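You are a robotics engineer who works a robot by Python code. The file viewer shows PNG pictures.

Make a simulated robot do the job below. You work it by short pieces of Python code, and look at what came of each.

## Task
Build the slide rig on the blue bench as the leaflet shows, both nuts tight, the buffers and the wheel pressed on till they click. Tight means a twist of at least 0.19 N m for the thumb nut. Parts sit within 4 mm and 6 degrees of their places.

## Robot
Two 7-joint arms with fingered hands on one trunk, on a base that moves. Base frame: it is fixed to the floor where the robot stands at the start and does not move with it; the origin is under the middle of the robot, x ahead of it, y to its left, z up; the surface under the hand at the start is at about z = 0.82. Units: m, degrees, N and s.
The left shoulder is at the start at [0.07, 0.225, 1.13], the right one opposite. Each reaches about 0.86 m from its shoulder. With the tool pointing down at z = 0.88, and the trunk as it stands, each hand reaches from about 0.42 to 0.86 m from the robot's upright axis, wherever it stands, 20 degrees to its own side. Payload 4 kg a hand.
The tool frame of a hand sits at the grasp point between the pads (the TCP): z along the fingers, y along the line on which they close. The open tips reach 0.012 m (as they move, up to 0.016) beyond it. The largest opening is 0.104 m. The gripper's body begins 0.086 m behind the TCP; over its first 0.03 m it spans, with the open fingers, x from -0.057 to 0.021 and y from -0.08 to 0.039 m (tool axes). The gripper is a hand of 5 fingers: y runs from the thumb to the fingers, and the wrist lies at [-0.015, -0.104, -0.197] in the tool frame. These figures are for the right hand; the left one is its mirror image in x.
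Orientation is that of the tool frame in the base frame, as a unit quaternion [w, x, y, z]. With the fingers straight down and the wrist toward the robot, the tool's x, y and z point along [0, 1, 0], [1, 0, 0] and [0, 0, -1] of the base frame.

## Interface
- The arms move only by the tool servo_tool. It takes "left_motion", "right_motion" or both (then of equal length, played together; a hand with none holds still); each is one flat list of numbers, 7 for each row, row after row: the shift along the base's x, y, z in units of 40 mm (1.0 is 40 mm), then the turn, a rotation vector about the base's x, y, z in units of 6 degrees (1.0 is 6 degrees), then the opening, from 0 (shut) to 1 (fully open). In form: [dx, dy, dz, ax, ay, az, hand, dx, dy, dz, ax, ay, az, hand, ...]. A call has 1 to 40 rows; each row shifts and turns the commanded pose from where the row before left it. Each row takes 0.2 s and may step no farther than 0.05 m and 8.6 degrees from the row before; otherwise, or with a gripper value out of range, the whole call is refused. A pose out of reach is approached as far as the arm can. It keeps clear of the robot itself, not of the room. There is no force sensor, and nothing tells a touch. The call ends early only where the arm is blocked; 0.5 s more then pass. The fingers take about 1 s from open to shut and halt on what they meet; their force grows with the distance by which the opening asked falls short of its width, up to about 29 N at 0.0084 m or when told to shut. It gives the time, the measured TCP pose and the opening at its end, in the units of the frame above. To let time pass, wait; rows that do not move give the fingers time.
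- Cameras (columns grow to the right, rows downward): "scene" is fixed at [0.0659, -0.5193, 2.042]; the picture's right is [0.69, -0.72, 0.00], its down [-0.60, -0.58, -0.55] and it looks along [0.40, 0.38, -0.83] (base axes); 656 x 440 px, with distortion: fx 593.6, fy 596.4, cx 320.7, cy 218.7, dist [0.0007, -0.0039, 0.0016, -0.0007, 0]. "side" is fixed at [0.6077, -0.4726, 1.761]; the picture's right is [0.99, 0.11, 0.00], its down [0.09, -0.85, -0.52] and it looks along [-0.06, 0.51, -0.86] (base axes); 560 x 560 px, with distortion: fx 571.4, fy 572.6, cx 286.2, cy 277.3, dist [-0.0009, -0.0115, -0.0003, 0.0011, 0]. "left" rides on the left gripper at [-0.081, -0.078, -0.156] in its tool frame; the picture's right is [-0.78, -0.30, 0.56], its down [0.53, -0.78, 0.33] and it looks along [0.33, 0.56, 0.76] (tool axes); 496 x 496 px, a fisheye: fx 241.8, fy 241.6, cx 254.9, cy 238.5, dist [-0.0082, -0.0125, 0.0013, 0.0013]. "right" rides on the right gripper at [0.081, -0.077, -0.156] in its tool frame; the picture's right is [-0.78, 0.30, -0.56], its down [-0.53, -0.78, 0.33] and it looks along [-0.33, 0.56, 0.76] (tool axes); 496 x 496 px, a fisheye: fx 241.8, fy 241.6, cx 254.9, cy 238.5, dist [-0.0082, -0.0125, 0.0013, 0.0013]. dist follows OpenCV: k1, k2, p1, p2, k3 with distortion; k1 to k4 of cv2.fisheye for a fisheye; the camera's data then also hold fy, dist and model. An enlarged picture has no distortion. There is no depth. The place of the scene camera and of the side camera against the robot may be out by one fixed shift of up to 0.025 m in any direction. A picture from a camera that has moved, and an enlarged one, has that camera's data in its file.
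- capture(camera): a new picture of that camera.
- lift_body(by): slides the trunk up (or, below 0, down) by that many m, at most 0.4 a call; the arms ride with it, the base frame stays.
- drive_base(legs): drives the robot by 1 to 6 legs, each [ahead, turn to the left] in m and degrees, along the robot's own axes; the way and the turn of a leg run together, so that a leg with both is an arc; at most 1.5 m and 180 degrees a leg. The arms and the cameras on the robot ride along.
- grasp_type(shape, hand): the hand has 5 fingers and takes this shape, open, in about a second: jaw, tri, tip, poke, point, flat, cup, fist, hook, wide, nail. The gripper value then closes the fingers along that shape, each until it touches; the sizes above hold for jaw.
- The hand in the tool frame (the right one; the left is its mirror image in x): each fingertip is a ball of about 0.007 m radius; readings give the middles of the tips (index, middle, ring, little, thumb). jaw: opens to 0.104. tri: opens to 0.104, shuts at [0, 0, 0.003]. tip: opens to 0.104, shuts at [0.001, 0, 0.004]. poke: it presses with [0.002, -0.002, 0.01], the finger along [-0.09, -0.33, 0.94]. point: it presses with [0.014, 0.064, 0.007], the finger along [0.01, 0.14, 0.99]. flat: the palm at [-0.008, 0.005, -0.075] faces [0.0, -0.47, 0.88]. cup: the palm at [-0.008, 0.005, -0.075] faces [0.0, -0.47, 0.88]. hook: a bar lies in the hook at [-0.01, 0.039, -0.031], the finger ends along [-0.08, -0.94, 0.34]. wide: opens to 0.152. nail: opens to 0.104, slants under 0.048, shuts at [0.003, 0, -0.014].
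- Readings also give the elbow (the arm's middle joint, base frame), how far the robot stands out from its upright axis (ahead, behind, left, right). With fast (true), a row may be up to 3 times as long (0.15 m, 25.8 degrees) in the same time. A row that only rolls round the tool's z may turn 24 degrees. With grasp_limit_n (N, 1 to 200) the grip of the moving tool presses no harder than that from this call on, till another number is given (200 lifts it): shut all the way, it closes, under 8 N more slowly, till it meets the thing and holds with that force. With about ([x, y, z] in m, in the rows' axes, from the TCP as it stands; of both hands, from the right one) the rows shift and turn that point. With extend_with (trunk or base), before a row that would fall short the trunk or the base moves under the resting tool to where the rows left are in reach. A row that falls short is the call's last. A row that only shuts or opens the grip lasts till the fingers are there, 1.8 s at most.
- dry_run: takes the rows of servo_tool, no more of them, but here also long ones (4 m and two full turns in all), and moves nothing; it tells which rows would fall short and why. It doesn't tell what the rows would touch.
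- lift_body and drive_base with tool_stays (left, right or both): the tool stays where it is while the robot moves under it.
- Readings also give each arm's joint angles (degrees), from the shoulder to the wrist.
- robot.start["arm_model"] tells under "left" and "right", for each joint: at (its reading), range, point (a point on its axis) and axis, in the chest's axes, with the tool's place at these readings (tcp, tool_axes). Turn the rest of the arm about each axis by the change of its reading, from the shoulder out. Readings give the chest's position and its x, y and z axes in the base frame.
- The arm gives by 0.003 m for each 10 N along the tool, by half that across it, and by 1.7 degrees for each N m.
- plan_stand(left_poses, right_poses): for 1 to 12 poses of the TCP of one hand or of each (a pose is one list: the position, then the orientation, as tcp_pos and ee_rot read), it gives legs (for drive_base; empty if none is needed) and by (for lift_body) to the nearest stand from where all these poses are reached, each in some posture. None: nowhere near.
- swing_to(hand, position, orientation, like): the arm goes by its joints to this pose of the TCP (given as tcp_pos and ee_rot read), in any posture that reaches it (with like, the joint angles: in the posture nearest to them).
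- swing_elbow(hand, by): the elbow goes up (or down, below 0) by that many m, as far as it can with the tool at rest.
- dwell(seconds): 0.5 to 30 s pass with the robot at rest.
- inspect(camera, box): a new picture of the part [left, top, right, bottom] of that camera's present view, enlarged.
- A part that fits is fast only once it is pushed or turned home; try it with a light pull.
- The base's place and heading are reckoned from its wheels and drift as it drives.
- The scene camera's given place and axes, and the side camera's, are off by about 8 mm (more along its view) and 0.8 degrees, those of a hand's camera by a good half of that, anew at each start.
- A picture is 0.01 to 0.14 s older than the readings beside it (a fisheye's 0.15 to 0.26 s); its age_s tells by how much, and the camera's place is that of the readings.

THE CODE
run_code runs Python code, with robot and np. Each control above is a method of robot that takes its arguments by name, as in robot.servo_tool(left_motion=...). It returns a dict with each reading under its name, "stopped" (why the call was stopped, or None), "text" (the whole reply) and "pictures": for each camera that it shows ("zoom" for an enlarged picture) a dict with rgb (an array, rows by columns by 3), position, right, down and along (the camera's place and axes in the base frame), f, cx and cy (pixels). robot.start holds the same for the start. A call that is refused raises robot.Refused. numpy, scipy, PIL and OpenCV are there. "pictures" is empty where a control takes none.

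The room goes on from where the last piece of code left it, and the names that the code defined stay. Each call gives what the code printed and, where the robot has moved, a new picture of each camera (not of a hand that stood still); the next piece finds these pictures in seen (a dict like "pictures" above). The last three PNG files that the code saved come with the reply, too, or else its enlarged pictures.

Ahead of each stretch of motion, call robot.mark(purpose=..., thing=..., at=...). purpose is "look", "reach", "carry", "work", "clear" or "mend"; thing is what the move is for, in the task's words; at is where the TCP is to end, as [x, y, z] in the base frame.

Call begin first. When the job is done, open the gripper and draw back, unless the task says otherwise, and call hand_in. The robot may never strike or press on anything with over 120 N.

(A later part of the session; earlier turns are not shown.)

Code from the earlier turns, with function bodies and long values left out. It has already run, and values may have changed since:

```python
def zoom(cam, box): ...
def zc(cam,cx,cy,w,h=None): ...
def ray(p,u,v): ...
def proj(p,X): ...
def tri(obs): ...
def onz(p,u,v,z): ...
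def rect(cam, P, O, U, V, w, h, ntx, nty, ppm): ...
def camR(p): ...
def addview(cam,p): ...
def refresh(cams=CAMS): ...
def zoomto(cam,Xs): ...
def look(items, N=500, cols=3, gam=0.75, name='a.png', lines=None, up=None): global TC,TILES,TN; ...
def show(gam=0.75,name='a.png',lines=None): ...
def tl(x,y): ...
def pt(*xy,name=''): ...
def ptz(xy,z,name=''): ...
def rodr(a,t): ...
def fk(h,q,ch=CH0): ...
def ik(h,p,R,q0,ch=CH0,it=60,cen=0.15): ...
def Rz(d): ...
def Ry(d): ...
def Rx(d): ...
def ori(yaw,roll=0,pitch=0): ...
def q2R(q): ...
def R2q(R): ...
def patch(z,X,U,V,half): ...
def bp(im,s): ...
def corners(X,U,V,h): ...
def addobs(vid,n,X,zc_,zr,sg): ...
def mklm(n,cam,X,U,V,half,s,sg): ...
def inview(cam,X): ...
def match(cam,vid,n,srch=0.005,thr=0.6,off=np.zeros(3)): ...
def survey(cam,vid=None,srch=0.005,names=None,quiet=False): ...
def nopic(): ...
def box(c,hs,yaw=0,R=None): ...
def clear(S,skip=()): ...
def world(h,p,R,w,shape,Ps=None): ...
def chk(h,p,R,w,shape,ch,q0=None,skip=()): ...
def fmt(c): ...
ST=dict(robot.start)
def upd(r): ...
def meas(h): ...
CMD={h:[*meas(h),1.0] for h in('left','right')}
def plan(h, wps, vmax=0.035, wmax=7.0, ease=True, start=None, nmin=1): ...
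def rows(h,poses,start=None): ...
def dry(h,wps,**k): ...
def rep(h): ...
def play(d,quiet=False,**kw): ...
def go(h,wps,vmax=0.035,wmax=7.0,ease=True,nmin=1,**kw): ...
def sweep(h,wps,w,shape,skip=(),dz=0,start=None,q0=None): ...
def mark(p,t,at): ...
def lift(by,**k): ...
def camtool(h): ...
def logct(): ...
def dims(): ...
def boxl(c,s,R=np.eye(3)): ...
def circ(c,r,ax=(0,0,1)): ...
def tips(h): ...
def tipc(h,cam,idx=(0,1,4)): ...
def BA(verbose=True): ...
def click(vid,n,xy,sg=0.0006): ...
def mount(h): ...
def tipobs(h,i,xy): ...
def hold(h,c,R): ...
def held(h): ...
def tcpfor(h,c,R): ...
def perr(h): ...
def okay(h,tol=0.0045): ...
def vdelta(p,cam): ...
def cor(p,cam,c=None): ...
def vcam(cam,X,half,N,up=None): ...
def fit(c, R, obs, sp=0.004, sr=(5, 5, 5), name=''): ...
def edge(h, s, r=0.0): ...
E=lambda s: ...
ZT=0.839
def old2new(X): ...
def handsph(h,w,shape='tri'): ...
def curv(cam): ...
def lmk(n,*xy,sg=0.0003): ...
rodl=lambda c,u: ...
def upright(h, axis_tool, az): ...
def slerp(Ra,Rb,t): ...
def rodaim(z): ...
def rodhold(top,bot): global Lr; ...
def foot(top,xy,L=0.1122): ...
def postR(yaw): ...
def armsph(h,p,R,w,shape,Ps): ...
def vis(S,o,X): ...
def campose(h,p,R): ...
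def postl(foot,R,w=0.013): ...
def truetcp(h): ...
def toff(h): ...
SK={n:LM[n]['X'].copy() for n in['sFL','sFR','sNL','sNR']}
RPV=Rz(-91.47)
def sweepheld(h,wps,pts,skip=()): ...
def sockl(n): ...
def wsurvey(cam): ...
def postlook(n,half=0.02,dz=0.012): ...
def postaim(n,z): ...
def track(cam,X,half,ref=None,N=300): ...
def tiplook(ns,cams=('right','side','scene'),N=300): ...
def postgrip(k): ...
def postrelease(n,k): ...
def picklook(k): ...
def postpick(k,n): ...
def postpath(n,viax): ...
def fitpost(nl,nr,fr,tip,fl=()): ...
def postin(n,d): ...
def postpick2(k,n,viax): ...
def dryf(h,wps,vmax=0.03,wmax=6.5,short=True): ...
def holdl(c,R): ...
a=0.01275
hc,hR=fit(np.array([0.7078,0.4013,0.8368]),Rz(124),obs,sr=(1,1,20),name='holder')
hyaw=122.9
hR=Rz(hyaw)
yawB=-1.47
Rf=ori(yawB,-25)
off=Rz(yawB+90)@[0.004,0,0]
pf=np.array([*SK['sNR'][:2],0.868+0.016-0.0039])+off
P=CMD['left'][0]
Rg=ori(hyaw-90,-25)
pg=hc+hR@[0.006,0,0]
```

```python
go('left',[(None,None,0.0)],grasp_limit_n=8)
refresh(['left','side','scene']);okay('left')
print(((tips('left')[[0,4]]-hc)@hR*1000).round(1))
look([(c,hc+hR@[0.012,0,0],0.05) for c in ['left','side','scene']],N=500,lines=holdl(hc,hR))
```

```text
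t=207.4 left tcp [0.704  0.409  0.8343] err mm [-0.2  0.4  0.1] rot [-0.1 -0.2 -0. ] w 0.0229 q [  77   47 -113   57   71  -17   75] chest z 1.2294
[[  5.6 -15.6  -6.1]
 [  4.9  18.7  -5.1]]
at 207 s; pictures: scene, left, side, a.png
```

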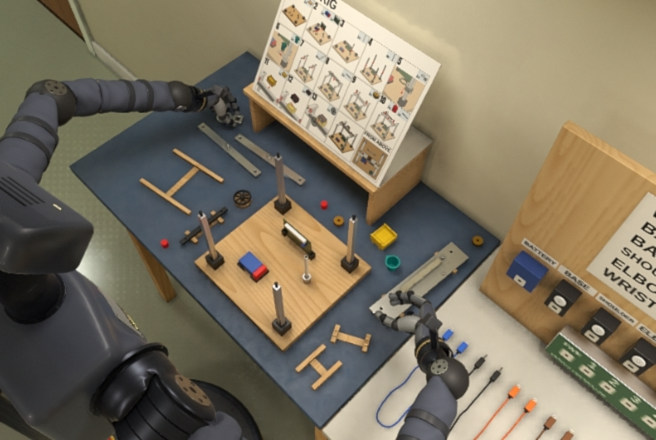

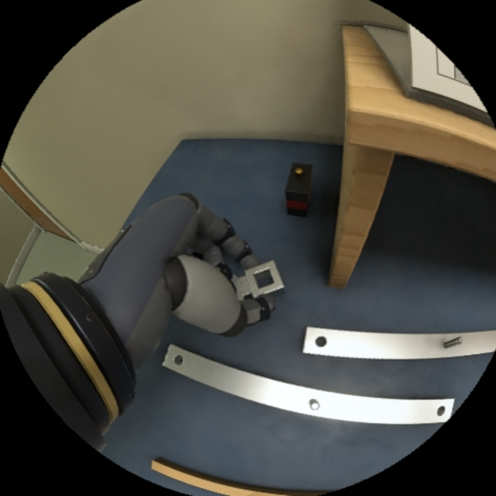

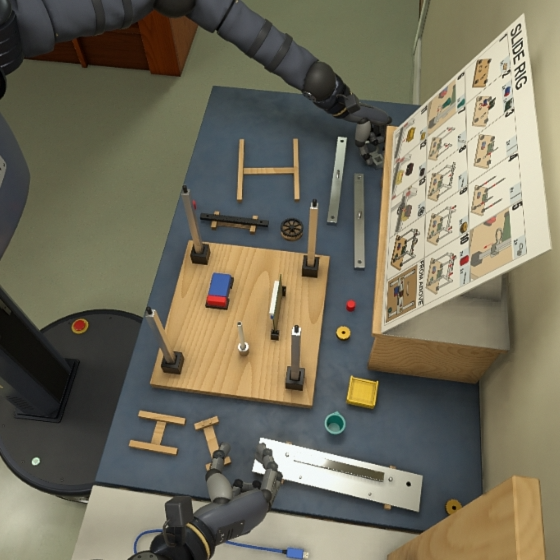

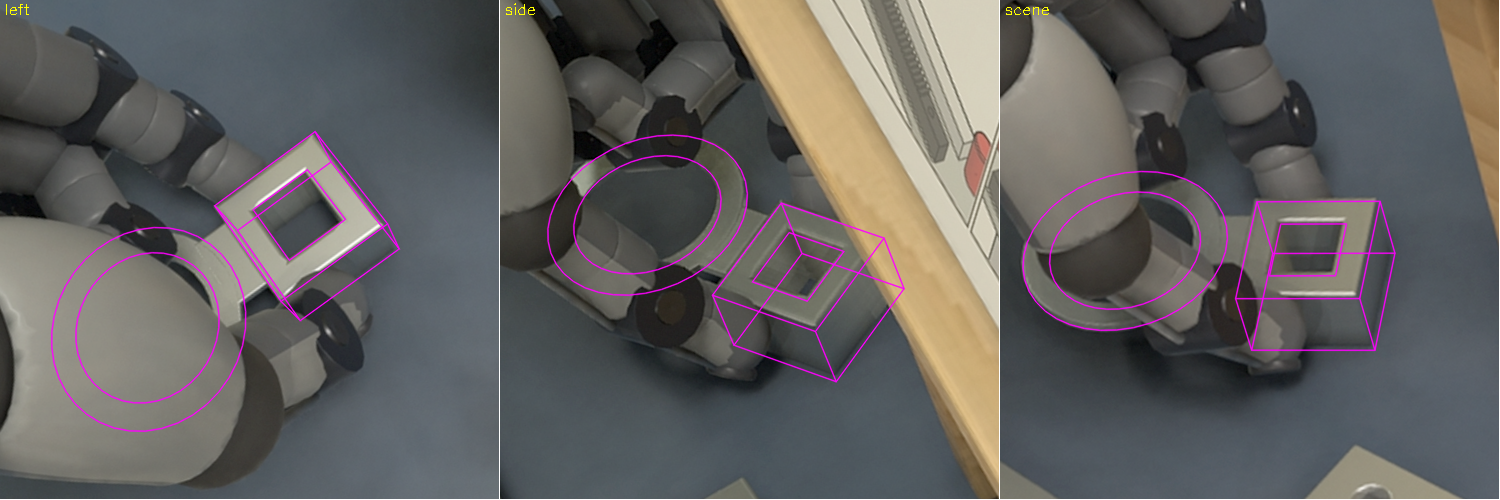

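```python
hold('left',hc+hR@[0.0003,-0.0004,0.0003],hR)
pH,RH=tcpfor('left',[*SK['sNR'][:2],1.056+0.016+0.008],Rz(88.53))
mark('carry','ring holder',pH+[0,0,-0.204])
p0=CMD['left'][0].copy()
go('left',[(p0+[0,0,0.012],None,None),(p0+[-0.008,0,0.035],None,None)],vmax=0.012)
refresh(['left','side','scene'])
c,R=held('left')
look([(cm,c+R@[0.012,0,0],0.05) for cm in ['left','side','scene']],N=500,lines=holdl(c,R))
p1=CMD['left'][0];R1=CMD['left'][1]
wps=[([0.65,0.39,0.97],R1,None),([0.58,0.30,1.08],ori(25,-25),None),([0.50,0.15,1.115],ori(15,-25),None),(pH+[0.02,0.03,0.03],ori(0,-25),None),(pH,RH,None)]
HP=[[0,0,-0.008,0.02],[0.038,0,0,0.022]]
sweep('left',wps,0.025,'tip');sweepheld('left',wps,HP,skip=('psNR',));dryf('left',wps+[(pH+[0,0,-0.2],RH,None)])
```

```text
t=208.7 left tcp [0.6965 0.4103 0.8691] err mm [ 0.3  1.7 -0.1] rot [-0.1 -0.2 -0. ] w 0.0231 q [  82   52 -115   65   68  -21   79] chest z 1.2281
sweep left clear (0.0165, 'psNR', 10, 24) margin 9 err 0.0 q [ 96.  12. -90. 131.  52. -87. 128.]
held clear (0.0214, 'legL', 0, 0)
34 every row is in reach
at 209 s; pictures: scene, left, side, a.png
```

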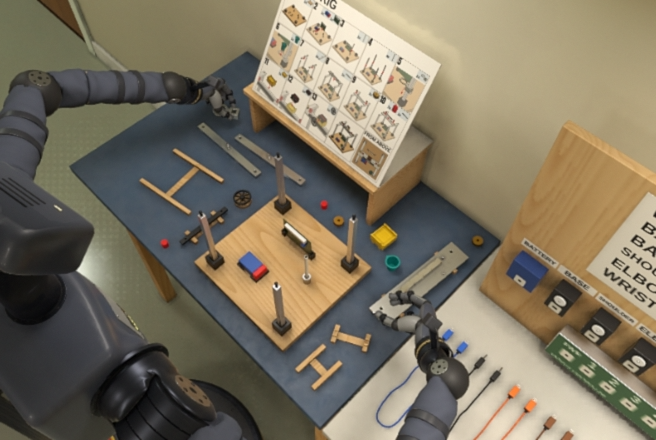

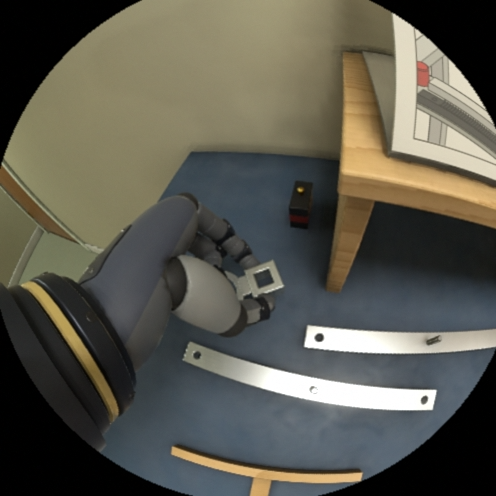

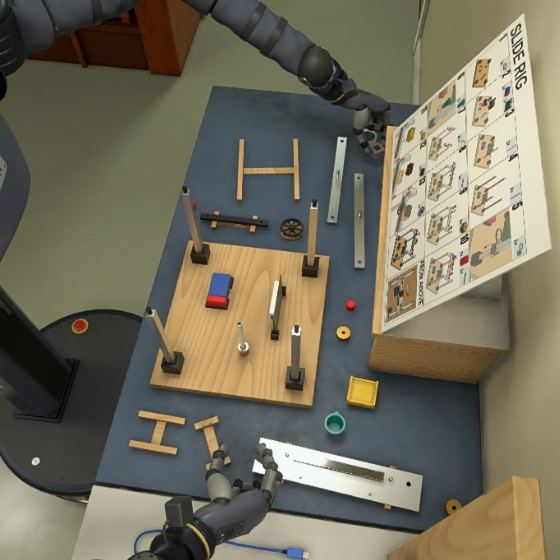

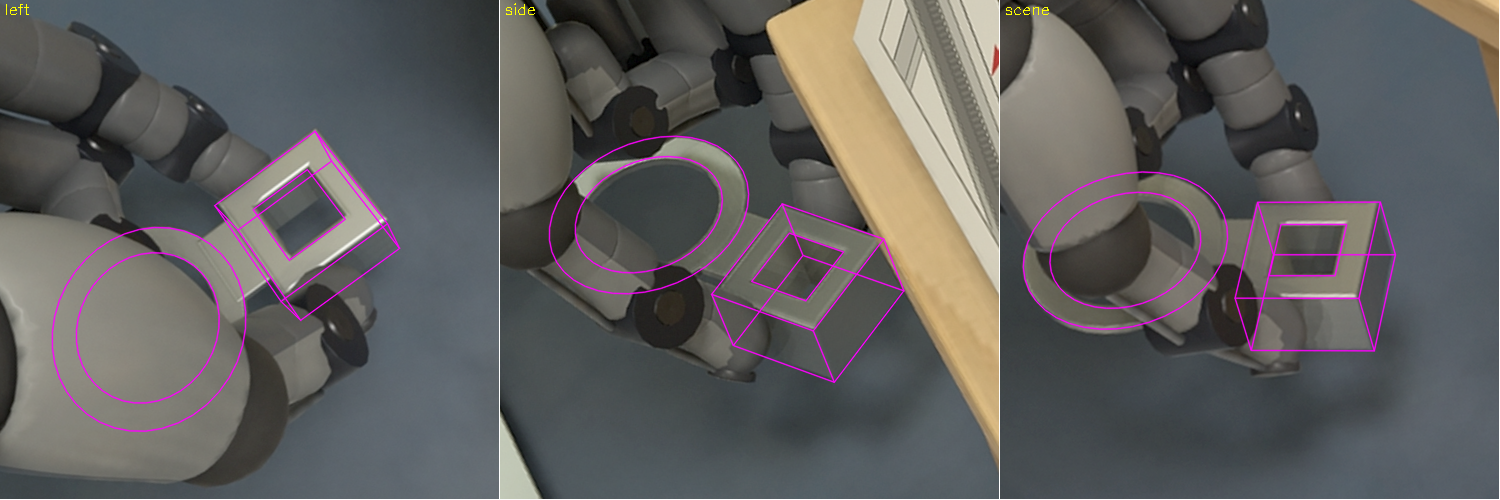

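```python
go('left',wps,vmax=0.03)
robot.dwell(seconds=0.5);refresh()
print(ST['left_elbow'])
c,R=held('left');T=np.array([*SK['sNR'][:2],1.056])
look([(cm,T+[0,0.008,0.005],0.04) for cm in ['left','side','scene','right']],N=600,cols=2,lines=holdl(c,R)+postl(np.array([*SK['sNR'][:2],ZT]),RPV,0.012)+[[T]],up=np.array([0,0,1.]))
```

```text
t=214.5 left tcp [ 0.369  -0.108   1.0776] err mm [1.6 0.2 0.6] rot [-0.2 -0.1  0.2] w 0.0234 q [107  11 -98 130  54 -77 135] chest z 1.2311
[0.3854, 0.2686, 1.3213]
at 215 s; pictures: scene, left, side, a.png
```

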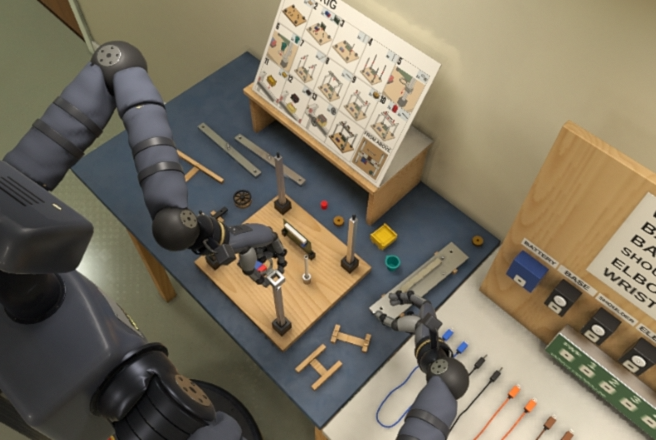

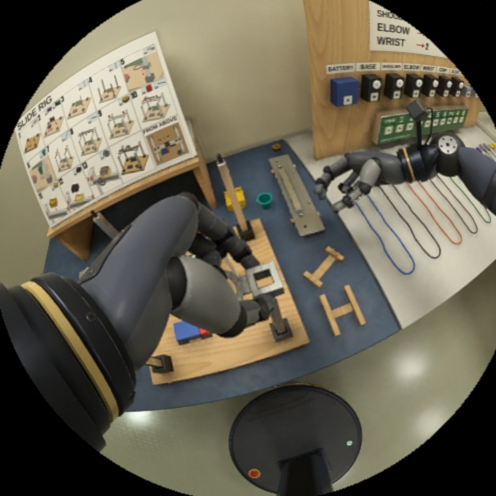

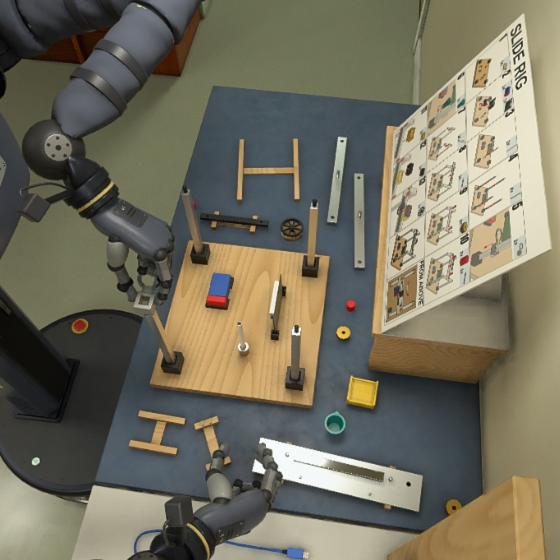

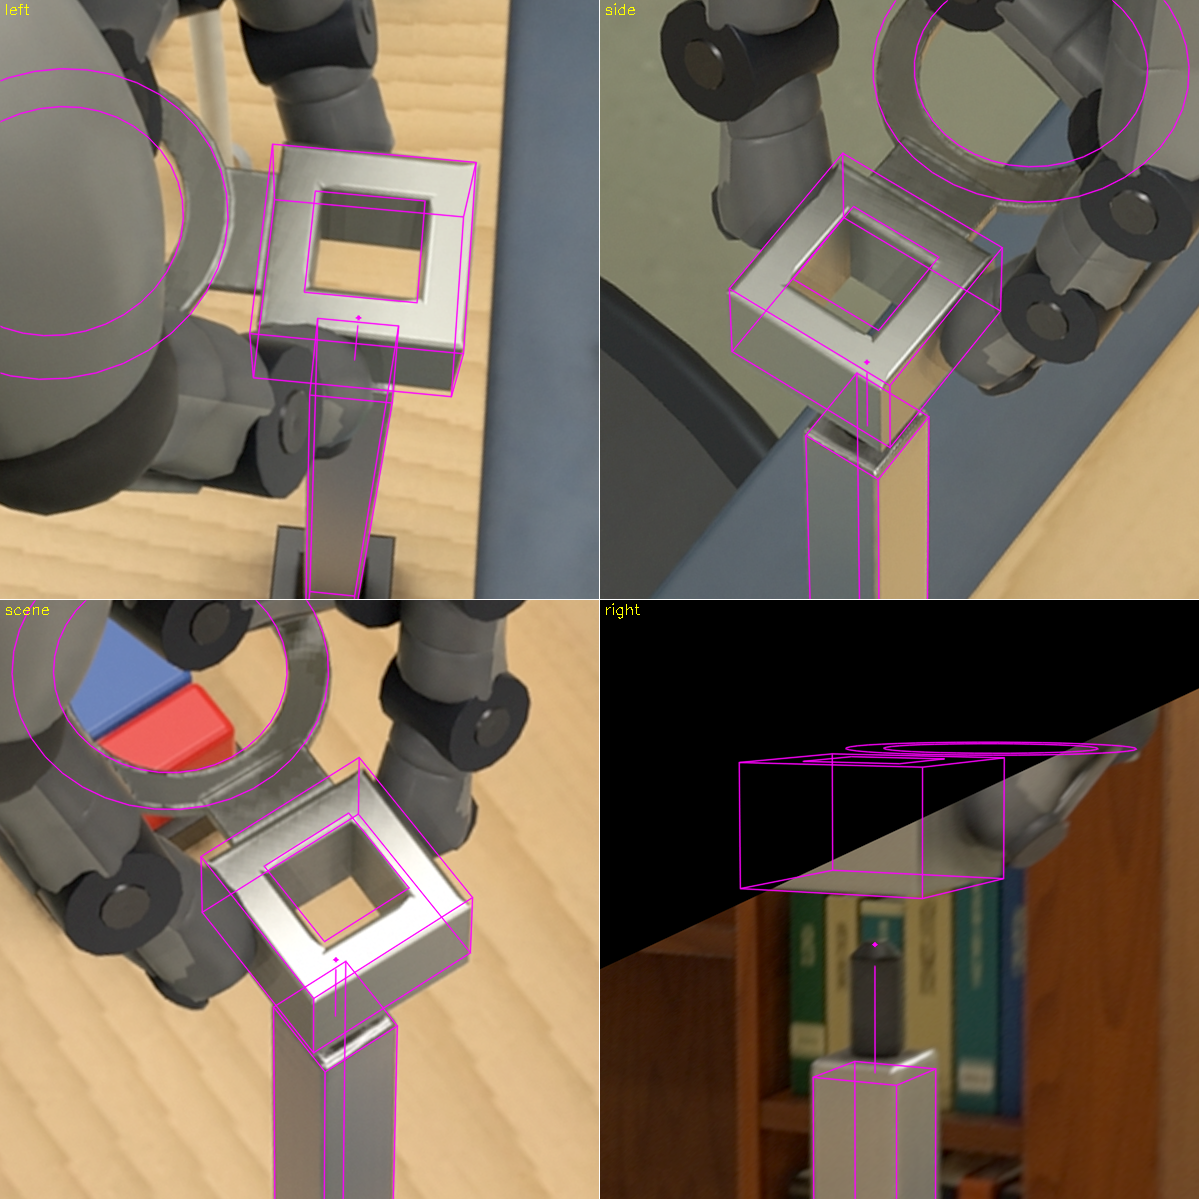

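```python
obs=[((284,143),(a,-a,0)),((480,163),(-a,-a,0)),((465,349),(-a,a,0)),((262,331),(a,a,0)),((843,157),(a,a,0)),((1001,250),(a,-a,0)),((888,384),(-a,-a,0)),((730,292),(-a,a,0)),((359,768),(a,-a,0)),((472,905),(-a,-a,0)),((314,998),(-a,a,0)),((203,864),(a,a,0)),((888,449),(-a,-a,-0.016)),((731,352),(-a,a,-0.016)),((470,958),(-a,-a,-0.016)),((314,1052),(-a,a,-0.016)),((923,897),(-a,-a,-0.016)),((1003,878),(a,-a,-0.016))]
c2,R2=fit(c,R,obs,name='holder');print(c2-c)
b=0.006
obs=[((806,431),(-b,-b,0)),((877,475),(b,-b,0)),((929,413),(b,b,0)),((325,1067),(-b,-b,0)),((397,1020),(b,-b,0)),((273,1005),(-b,b,0)),((875,941),(0,0,0.0165)),((811,1062),(-b,-b,0)),((938,1052),(b,b,0))]
pc_,pR_=fit(np.array([*SK['sNR'][:2],1.040]),Rz(-1.47),obs,sr=(0.5,0.5,4),name='post')
show(lines=holdl(c2,R2)+boxl(pc_-[0,0,0.02],[0.012,0.012,0.04],pR_))
print(np.degrees(np.arctan2(R2[1,0],R2[0,0])),np.degrees(np.arctan2(pR_[1,0],pR_[0,0])),R2[:,2])
```

```text
holder fit [ 0.3677 -0.1145  1.08  ] shift [ 0.  -0.6  0. ] rot [ 0.1  0.1 -0.2] sd [0.1 0.1 0.2] [0.5 0.5 0.3] res [-0.1  0.8 -0.   0.1 -0.1  0.  -0.5 -0.3 -0.2 -0.3  1.  -0.  -0.4 -0.1  0.1 -0.1 -0.2 -0.1  0.1 -0.5 -0.3 -0.5 -0.2  0.1  0.9  0.5  0.5  0.6  0.2  0.3 -0.
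 -0.4 -0.2  0.4  0.5  0.3 -0.  -0.2 -0.1 -0.1 -0.3 -0.1  0.4  0.   0.1 -0.1 -0.4 -0.2 -0.4 -0.2 -0.2 -0.1 -0.1 -0.1]
[ 0.     -0.0006  0.    ]
post fit [ 0.3677 -0.1141  1.0406] shift [ 0.1 -0.2  0.6] rot [ 0.  -0.   0.1] sd [0.1 0.1 0.2] [0.5 0.5 0.9] res [-0.2 -0.   0.1  0.   0.1  0.  -0.2  0.1  0.1  0.1 -0.1  0.   0.1 -0.2 -0.   0.4  0.2  0.2 -0.1  0.   0.6  0.2  0.  -0.4 -0.3 -0.2 -0.6]
88.31417354208695 -1.390872784398764 [ 0.0013 -0.0016  1.    ]
at 215 s; pictures: a.png
```

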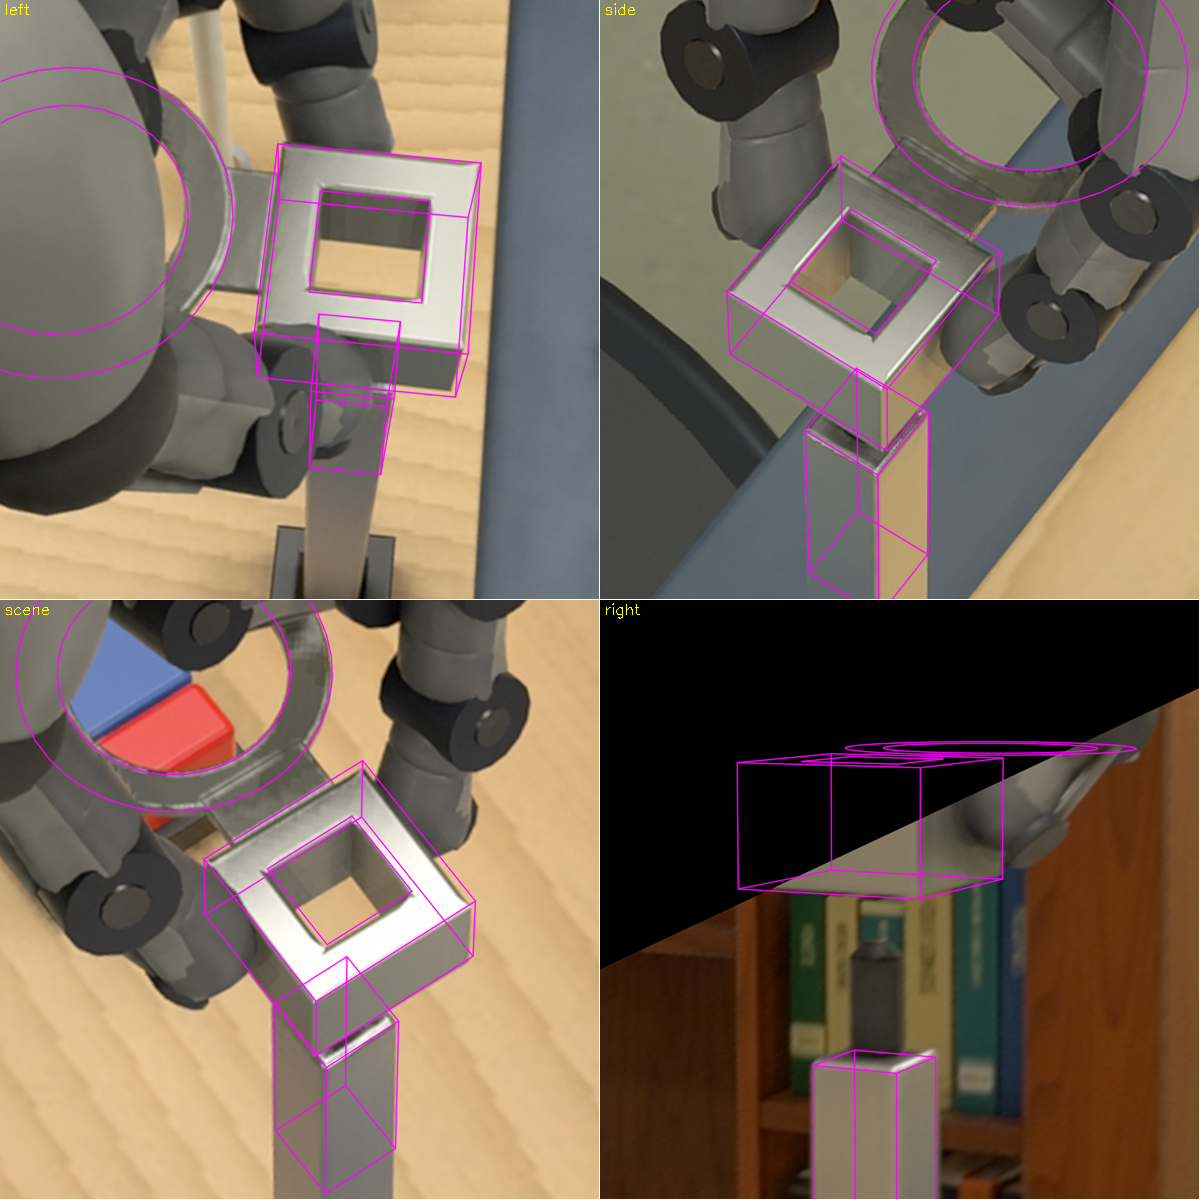

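```python
hold('left',c2,R2)
p,R=tcpfor('left',pc_+[0,0,0.016+0.002],R2)
go('left',[(p,R,None)],vmax=0.008)
robot.dwell(seconds=0.5);refresh()
c,R=held('left')
look([(cm,c+[0,0.0,-0.012],0.028) for cm in ['left','side','scene','right']],N=600,cols=2,lines=holdl(c,R)+boxl(pc_-[0,0,0.02],[0.012,0.012,0.04],pR_),up=np.array([0,0,1.]))
```

```text
t=216.2 left tcp [ 0.3683 -0.1077  1.0554] err mm [ 0.9  0.1 -0.2] rot [-0.2 -0.2  0. ] w 0.0234 q [ 105   11 -102  131   50  -77  137] chest z 1.2308
at 217 s; pictures: scene, left, side, a.png
```

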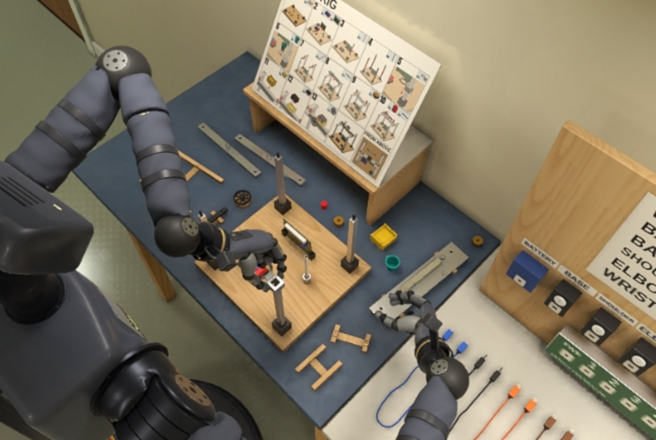

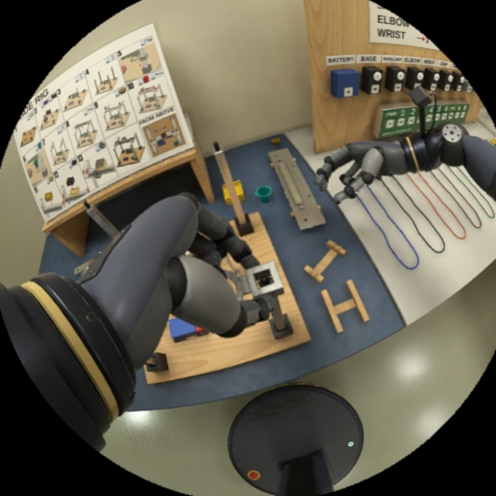

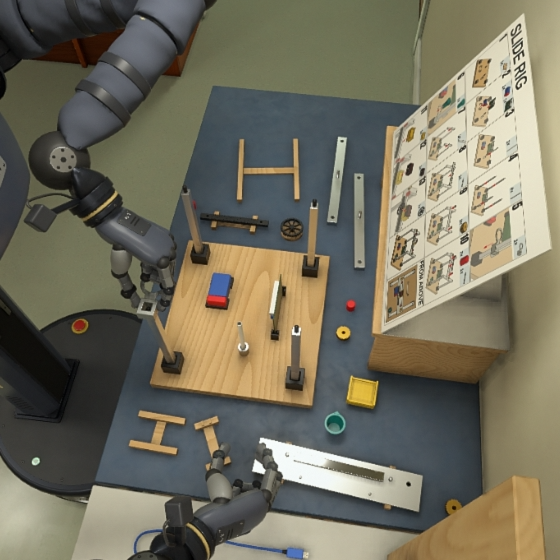

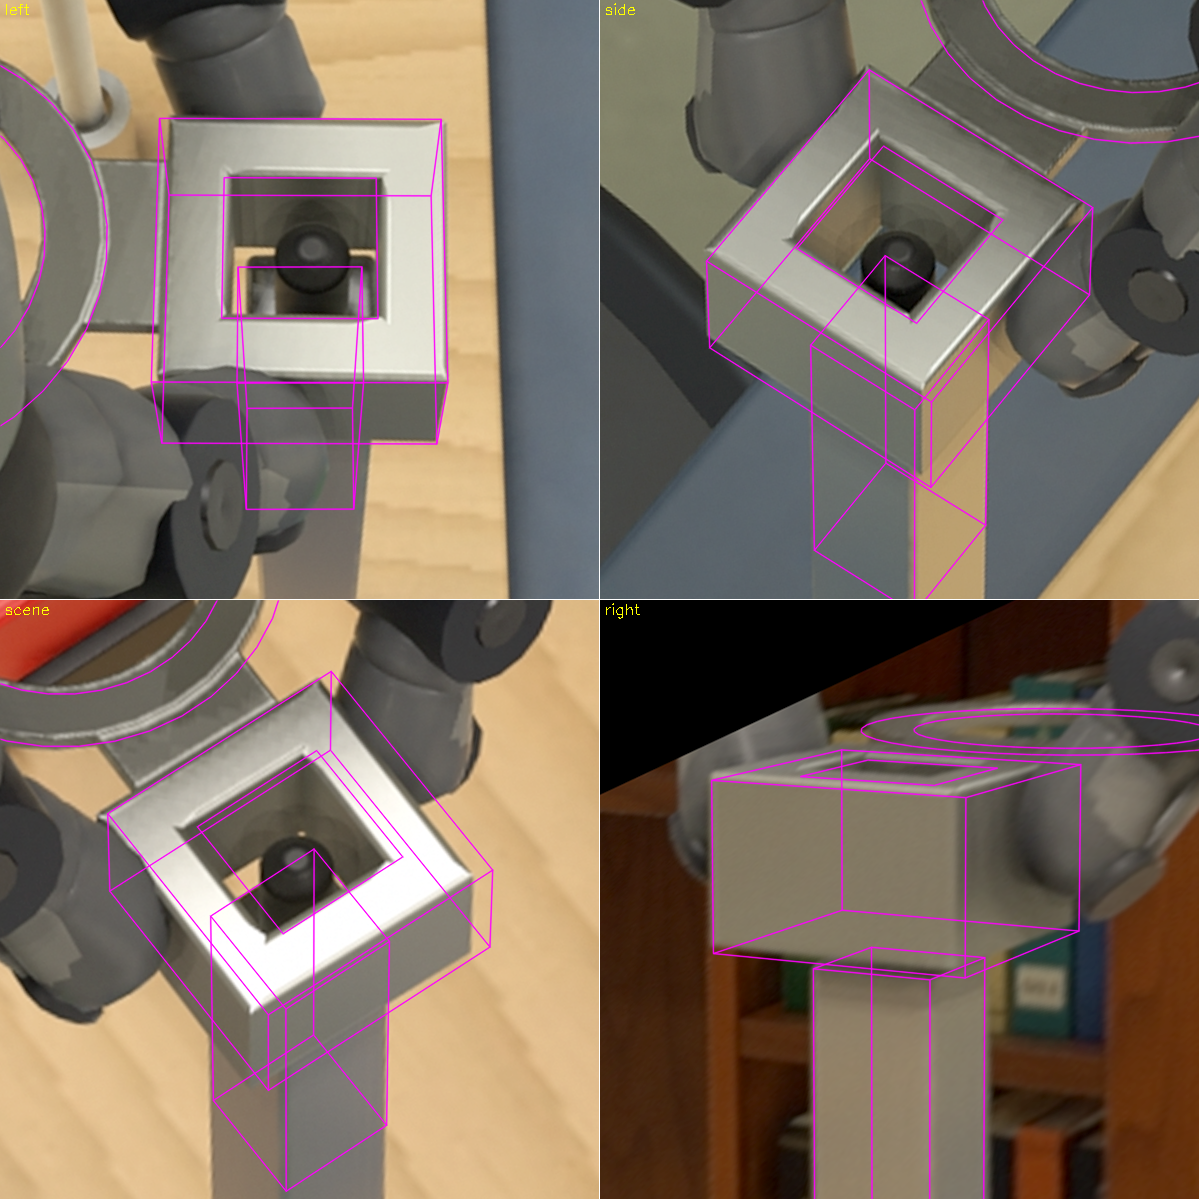

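```python
obs=[((168,121),(a,-a,0)),((447,124),(-a,-a,0)),((447,379),(-a,a,0)),((160,376),(a,a,0)),((868,65),(a,a,0)),((1089,203),(a,-a,0)),((921,390),(-a,-a,0)),((705,251),(-a,a,0)),((921,473),(-a,-a,-0.016)),((320,682),(a,-a,0)),((472,877),(-a,-a,0)),((251,1011),(-a,a,0)),((99,817),(a,a,0)),((712,773),(-a,a,0)),((963,792),(-a,-a,0)),((712,946),(-a,a,-0.016)),((962,968),(-a,-a,-0.016))]
c2,R2=fit(c,R,obs,name='holder');print(c2-pc_)
print(pt((313,246),(898,246),(298,858),name='tip'))
nopic()
```

```text
holder fit [ 0.3671 -0.114   1.0591] shift [-0.6  0.1  0.5] rot [-0.5 -0.  -0.6] sd [0.1 0.1 0.2] [0.6 0.5 0.3] res [ 0.   0.8  0.1  0.1  0.5  0.  -0.7  0.1 -0.3 -0.7  1.1 -0.2 -0.3  0.   0.1 -0.1 -0.   0.   0.4 -0.1 -0.2 -0.3 -0.3 -0.   0.5 -0.4 -0.4  1.   0.3  0.4  1.3
 -0.4  0.3  0.5 -0.7 -0.1  0.4  0.2  0.2 -0.6 -0.3  0.1 -0.5 -0.2  0.2 -0.5 -0.2  0.  -0.5 -0.2 -0.2]
[-0.0006  0.0001  0.0185]
tip [ 0.3677 -0.115   1.0576] err [0.6 0.4 0.8]
[ 0.3677 -0.115   1.0576]
at 217 s; pictures: n.png
```

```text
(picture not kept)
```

```python
hold('left',c2+[-0.0001,0.0002,0],R2)
p,R=tcpfor('left',pc_+[0,0,0.016+0.0015],Rz(88.55))
go('left',[(p,R,None),(p-[0,0,0.004],R,None),(p-[0,0,0.012],R,None)],vmax=0.003,ease=False)
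refresh()
c,R=held('left')
look([(cm,c+[0,0.0,-0.004],0.028) for cm in ['left','side','scene','right']],N=500,cols=2,lines=holdl(c,R)+boxl(pc_-[0,0,0.02],[0.012,0.012,0.04],pR_),up=np.array([0,0,1.]))
```

```text
t=218.0 left tcp [ 0.3685 -0.1091  1.0442] err mm [ 0.4 -1.   1.5] rot [-0.2 -0.2  0. ] w 0.0231 q [ 104    9 -103  130   49  -78  138] chest z 1.2308
at 218 s; pictures: scene, left, side, a.png
```

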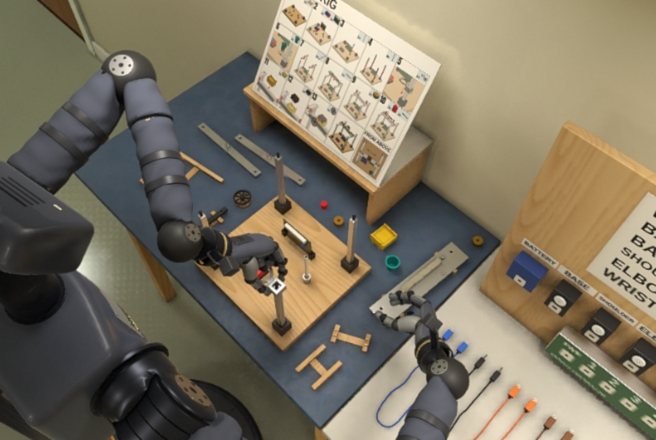

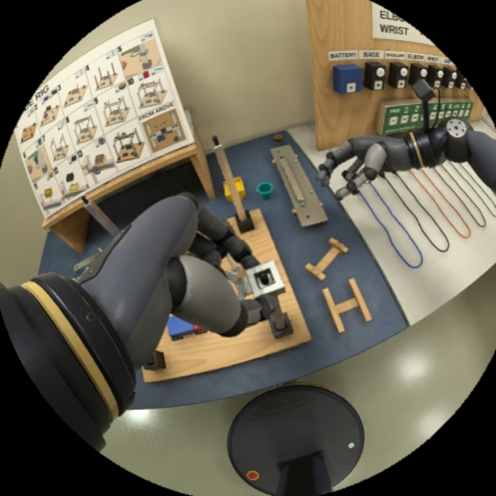

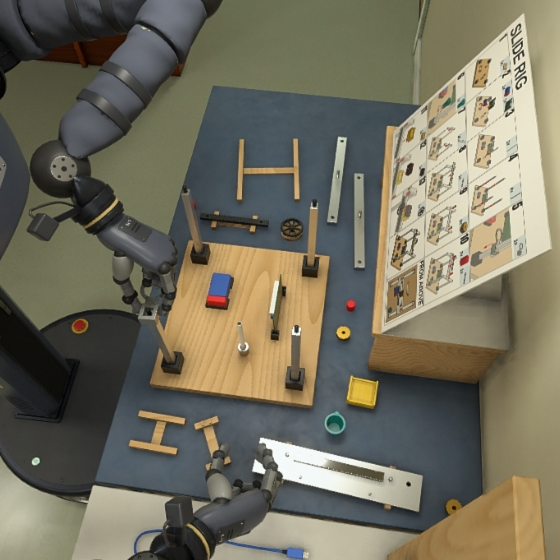

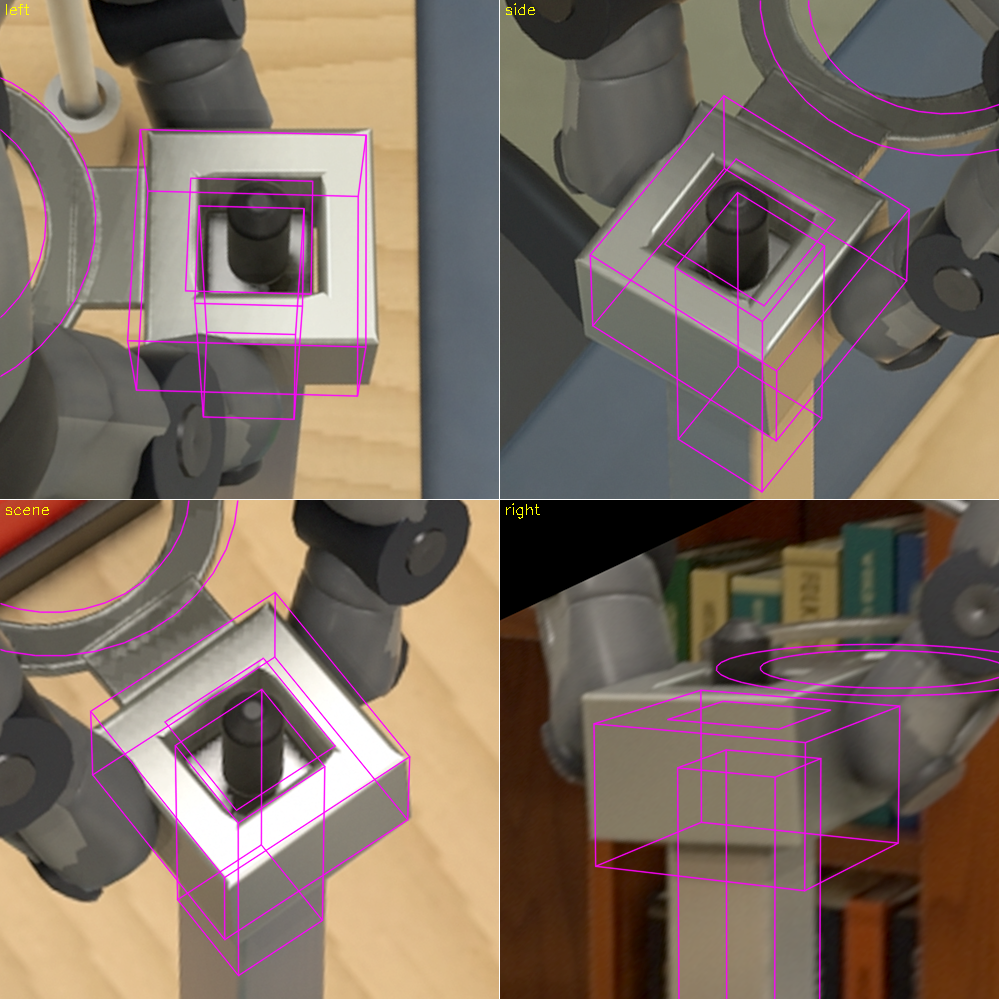

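```python
refresh()
print(perr('left'))
look([(cm,c+[0,0.008,-0.004],0.036) for cm in ['left','side','scene','right']],N=650,cols=2,up=np.array([0,0,1.]))
```

```text
[ 0.0004 -0.001   0.0015]
at 218 s; pictures: a.png
```

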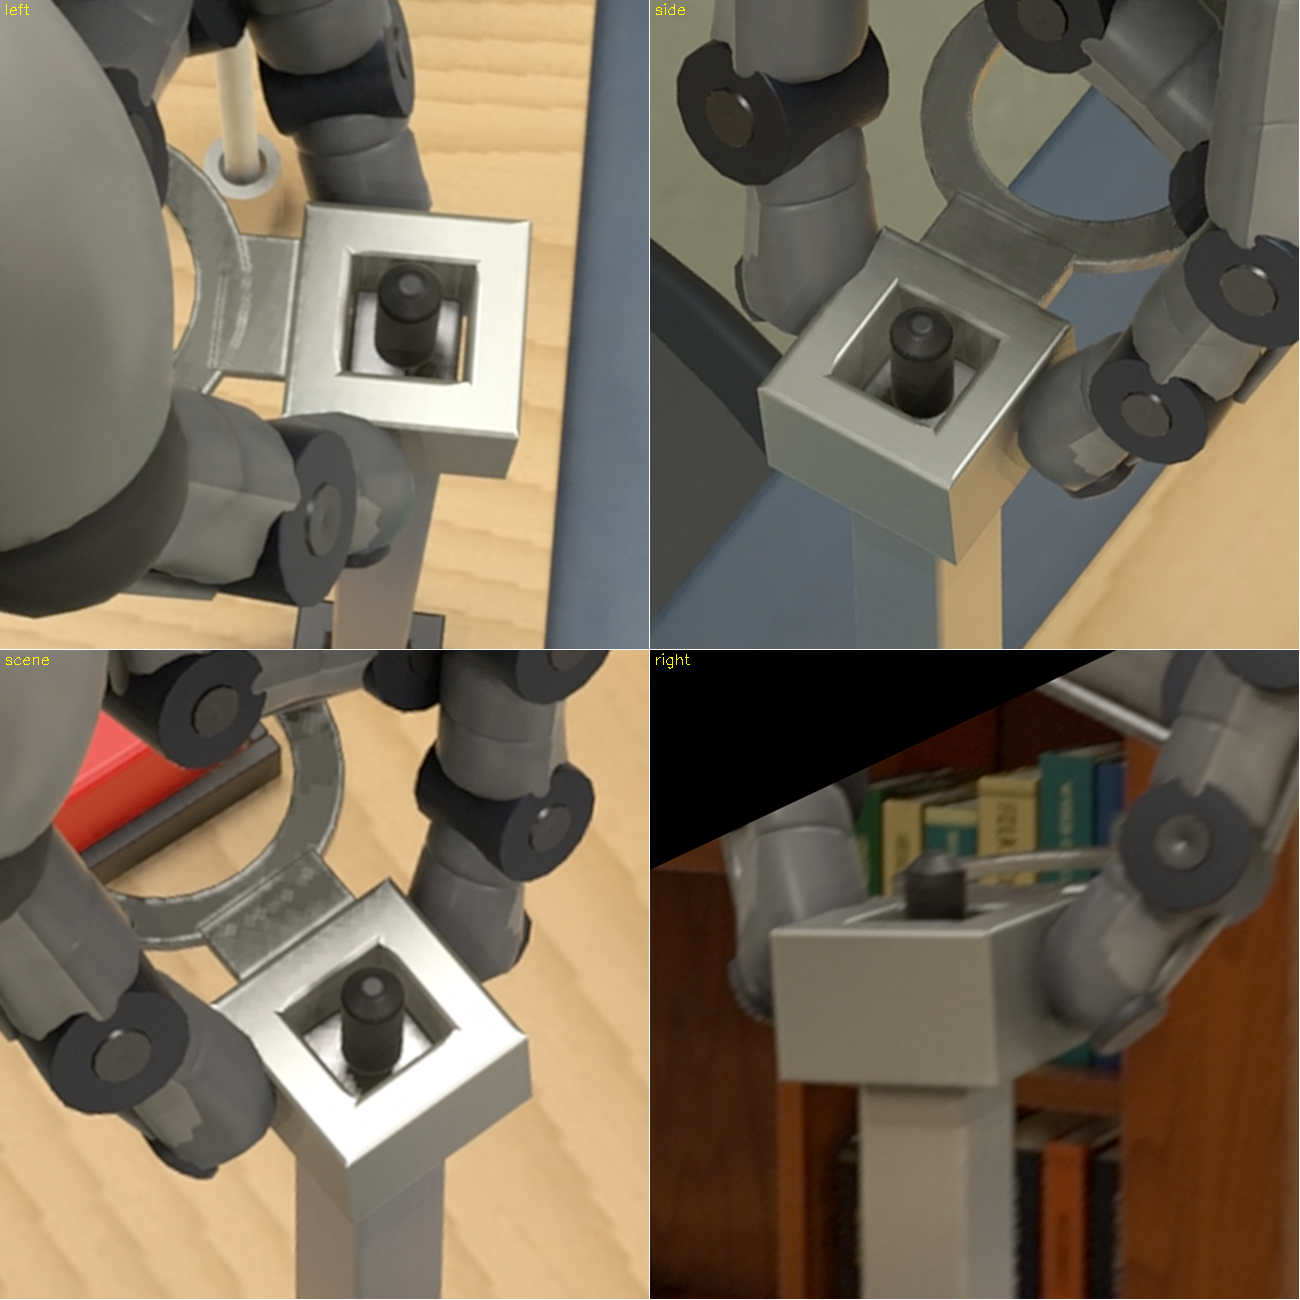

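```python
obs=[((305,206),(a,-a,0)),((531,222),(-a,-a,0)),((517,434),(-a,a,0)),((285,413),(a,a,0)),((505,476),(-a,a,-0.016)),((884,228),(a,a,0)),((1072,325),(a,-a,0)),((949,484),(-a,-a,0)),((760,391),(-a,a,0)),((955,563),(-a,-a,-0.016)),((768,464),(-a,a,-0.016)),((389,880),(a,-a,0)),((526,1036),(-a,-a,0)),((346,1164),(-a,a,0)),((211,1004),(a,a,0)),((531,1095),(-a,-a,-0.016)),((355,1218),(-a,a,-0.016)),((772,934),(-a,a,0)),((990,934),(-a,-a,0)),((779,1079),(-a,a,-0.016)),((998,1085),(-a,-a,-0.016))]
c2,R2=fit(c,R,obs,name='holder',sr=(10,10,5));print(c2-pc_,R2[:,2])
tp=pt((409,285),(921,324),(371,986),(936,851),name='tip')
print(((tips('left')[[0,4]]-c2)@R2*1000).round(1));toff('left')
show(lines=holdl(c2,R2))
```

```text
holder fit [ 0.3666 -0.1156  1.0489] shift [-1.1 -1.5  2.8] rot [-2.5 -3.8  1.7] sd [0.1 0.1 0.1] [0.5 0.4 0.3] res [ 0.6  0.   0.3  0.6 -0.7  0.4 -0.6 -0.8 -0.2 -0.8  0.4 -0.3 -0.5 -1.3 -0.1 -0.3  0.8  0.5  0.4  0.8  0.3  0.1  0.1  0.  -0.9  0.6  0.6  0.1 -0.1 -0.1 -0.5
 -0.   0.2  0.8  0.9  0.6  0.8  0.3  0.4  0.1  0.2  0.1 -0.1  0.7  0.2  0.9 -0.3  0.2 -0.2 -0.5 -0.3 -0.4 -0.3 -0.4  0.  -0.1 -0.5 -0.3 -0.4 -1.  -0.  -0.3
 -1. ]
[-0.0011 -0.0015  0.0083] [-0.0662  0.0433  0.9969]
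tip [ 0.3671 -0.1156  1.0563] err [0.7 0.7 0.5 0.8]
[[  5.2 -17.3  -8.2]
 [  4.7  18.   -5.3]]
left true-cmd [0.7 0.  1.3] read-cmd [ 0.4 -1.   1.5]
at 218 s; pictures: a.png
```

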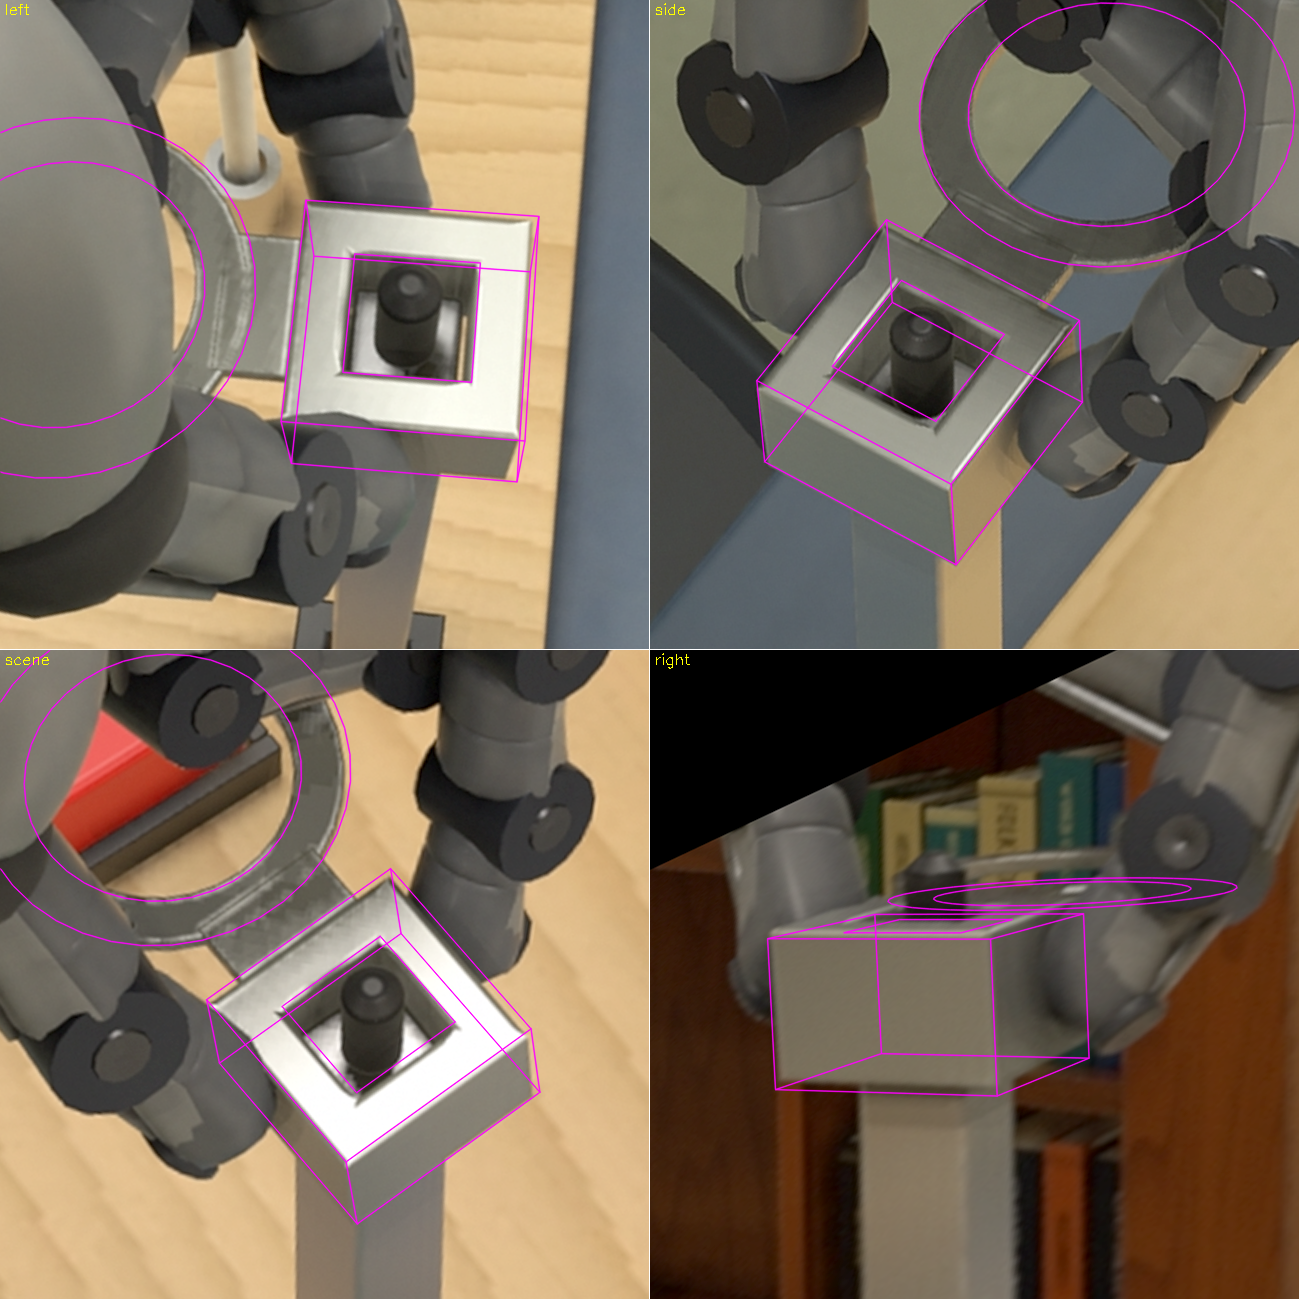

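```python
hold('left',c2-[0,0,0.001],R2)
ax=np.array([*SK['sNR'][:2],0])
Rt=slerp(R2,Rz(88.55),0.8) if 'slerp' in globals() else Rz(88.55)
p,R=tcpfor('left',ax+[-0.0002,-0.0004,1.047],Rt)
mark('carry','ring holder',p+[0,0,0.884-1.047])
go('left',[(p,R,None),(p-[0,0,0.008],R,None),(p-[0,0,0.04],R,None)],vmax=0.006,wmax=2,ease=False)
refresh()
c,R=held('left');print(ST['left_elbow'])
look([(cm,c+[0,0.008,0.0],0.045) for cm in ['left','side','scene','right']],N=500,cols=2,lines=holdl(c,R)+boxl(pc_-[0,0,0.04],[0.012,0.012,0.08],pR_),up=np.array([0,0,1.]))
```

```text
t=220.2 left tcp [ 0.369  -0.105   1.0021] err mm [0.2 1.7 0.2] rot [-0.4  0.2  0. ] w 0.0231 q [  99    9 -107  128   46  -74  136] chest z 1.2335
[0.3958, 0.258, 1.281]
at 220 s; pictures: scene, left, side, a.png
```

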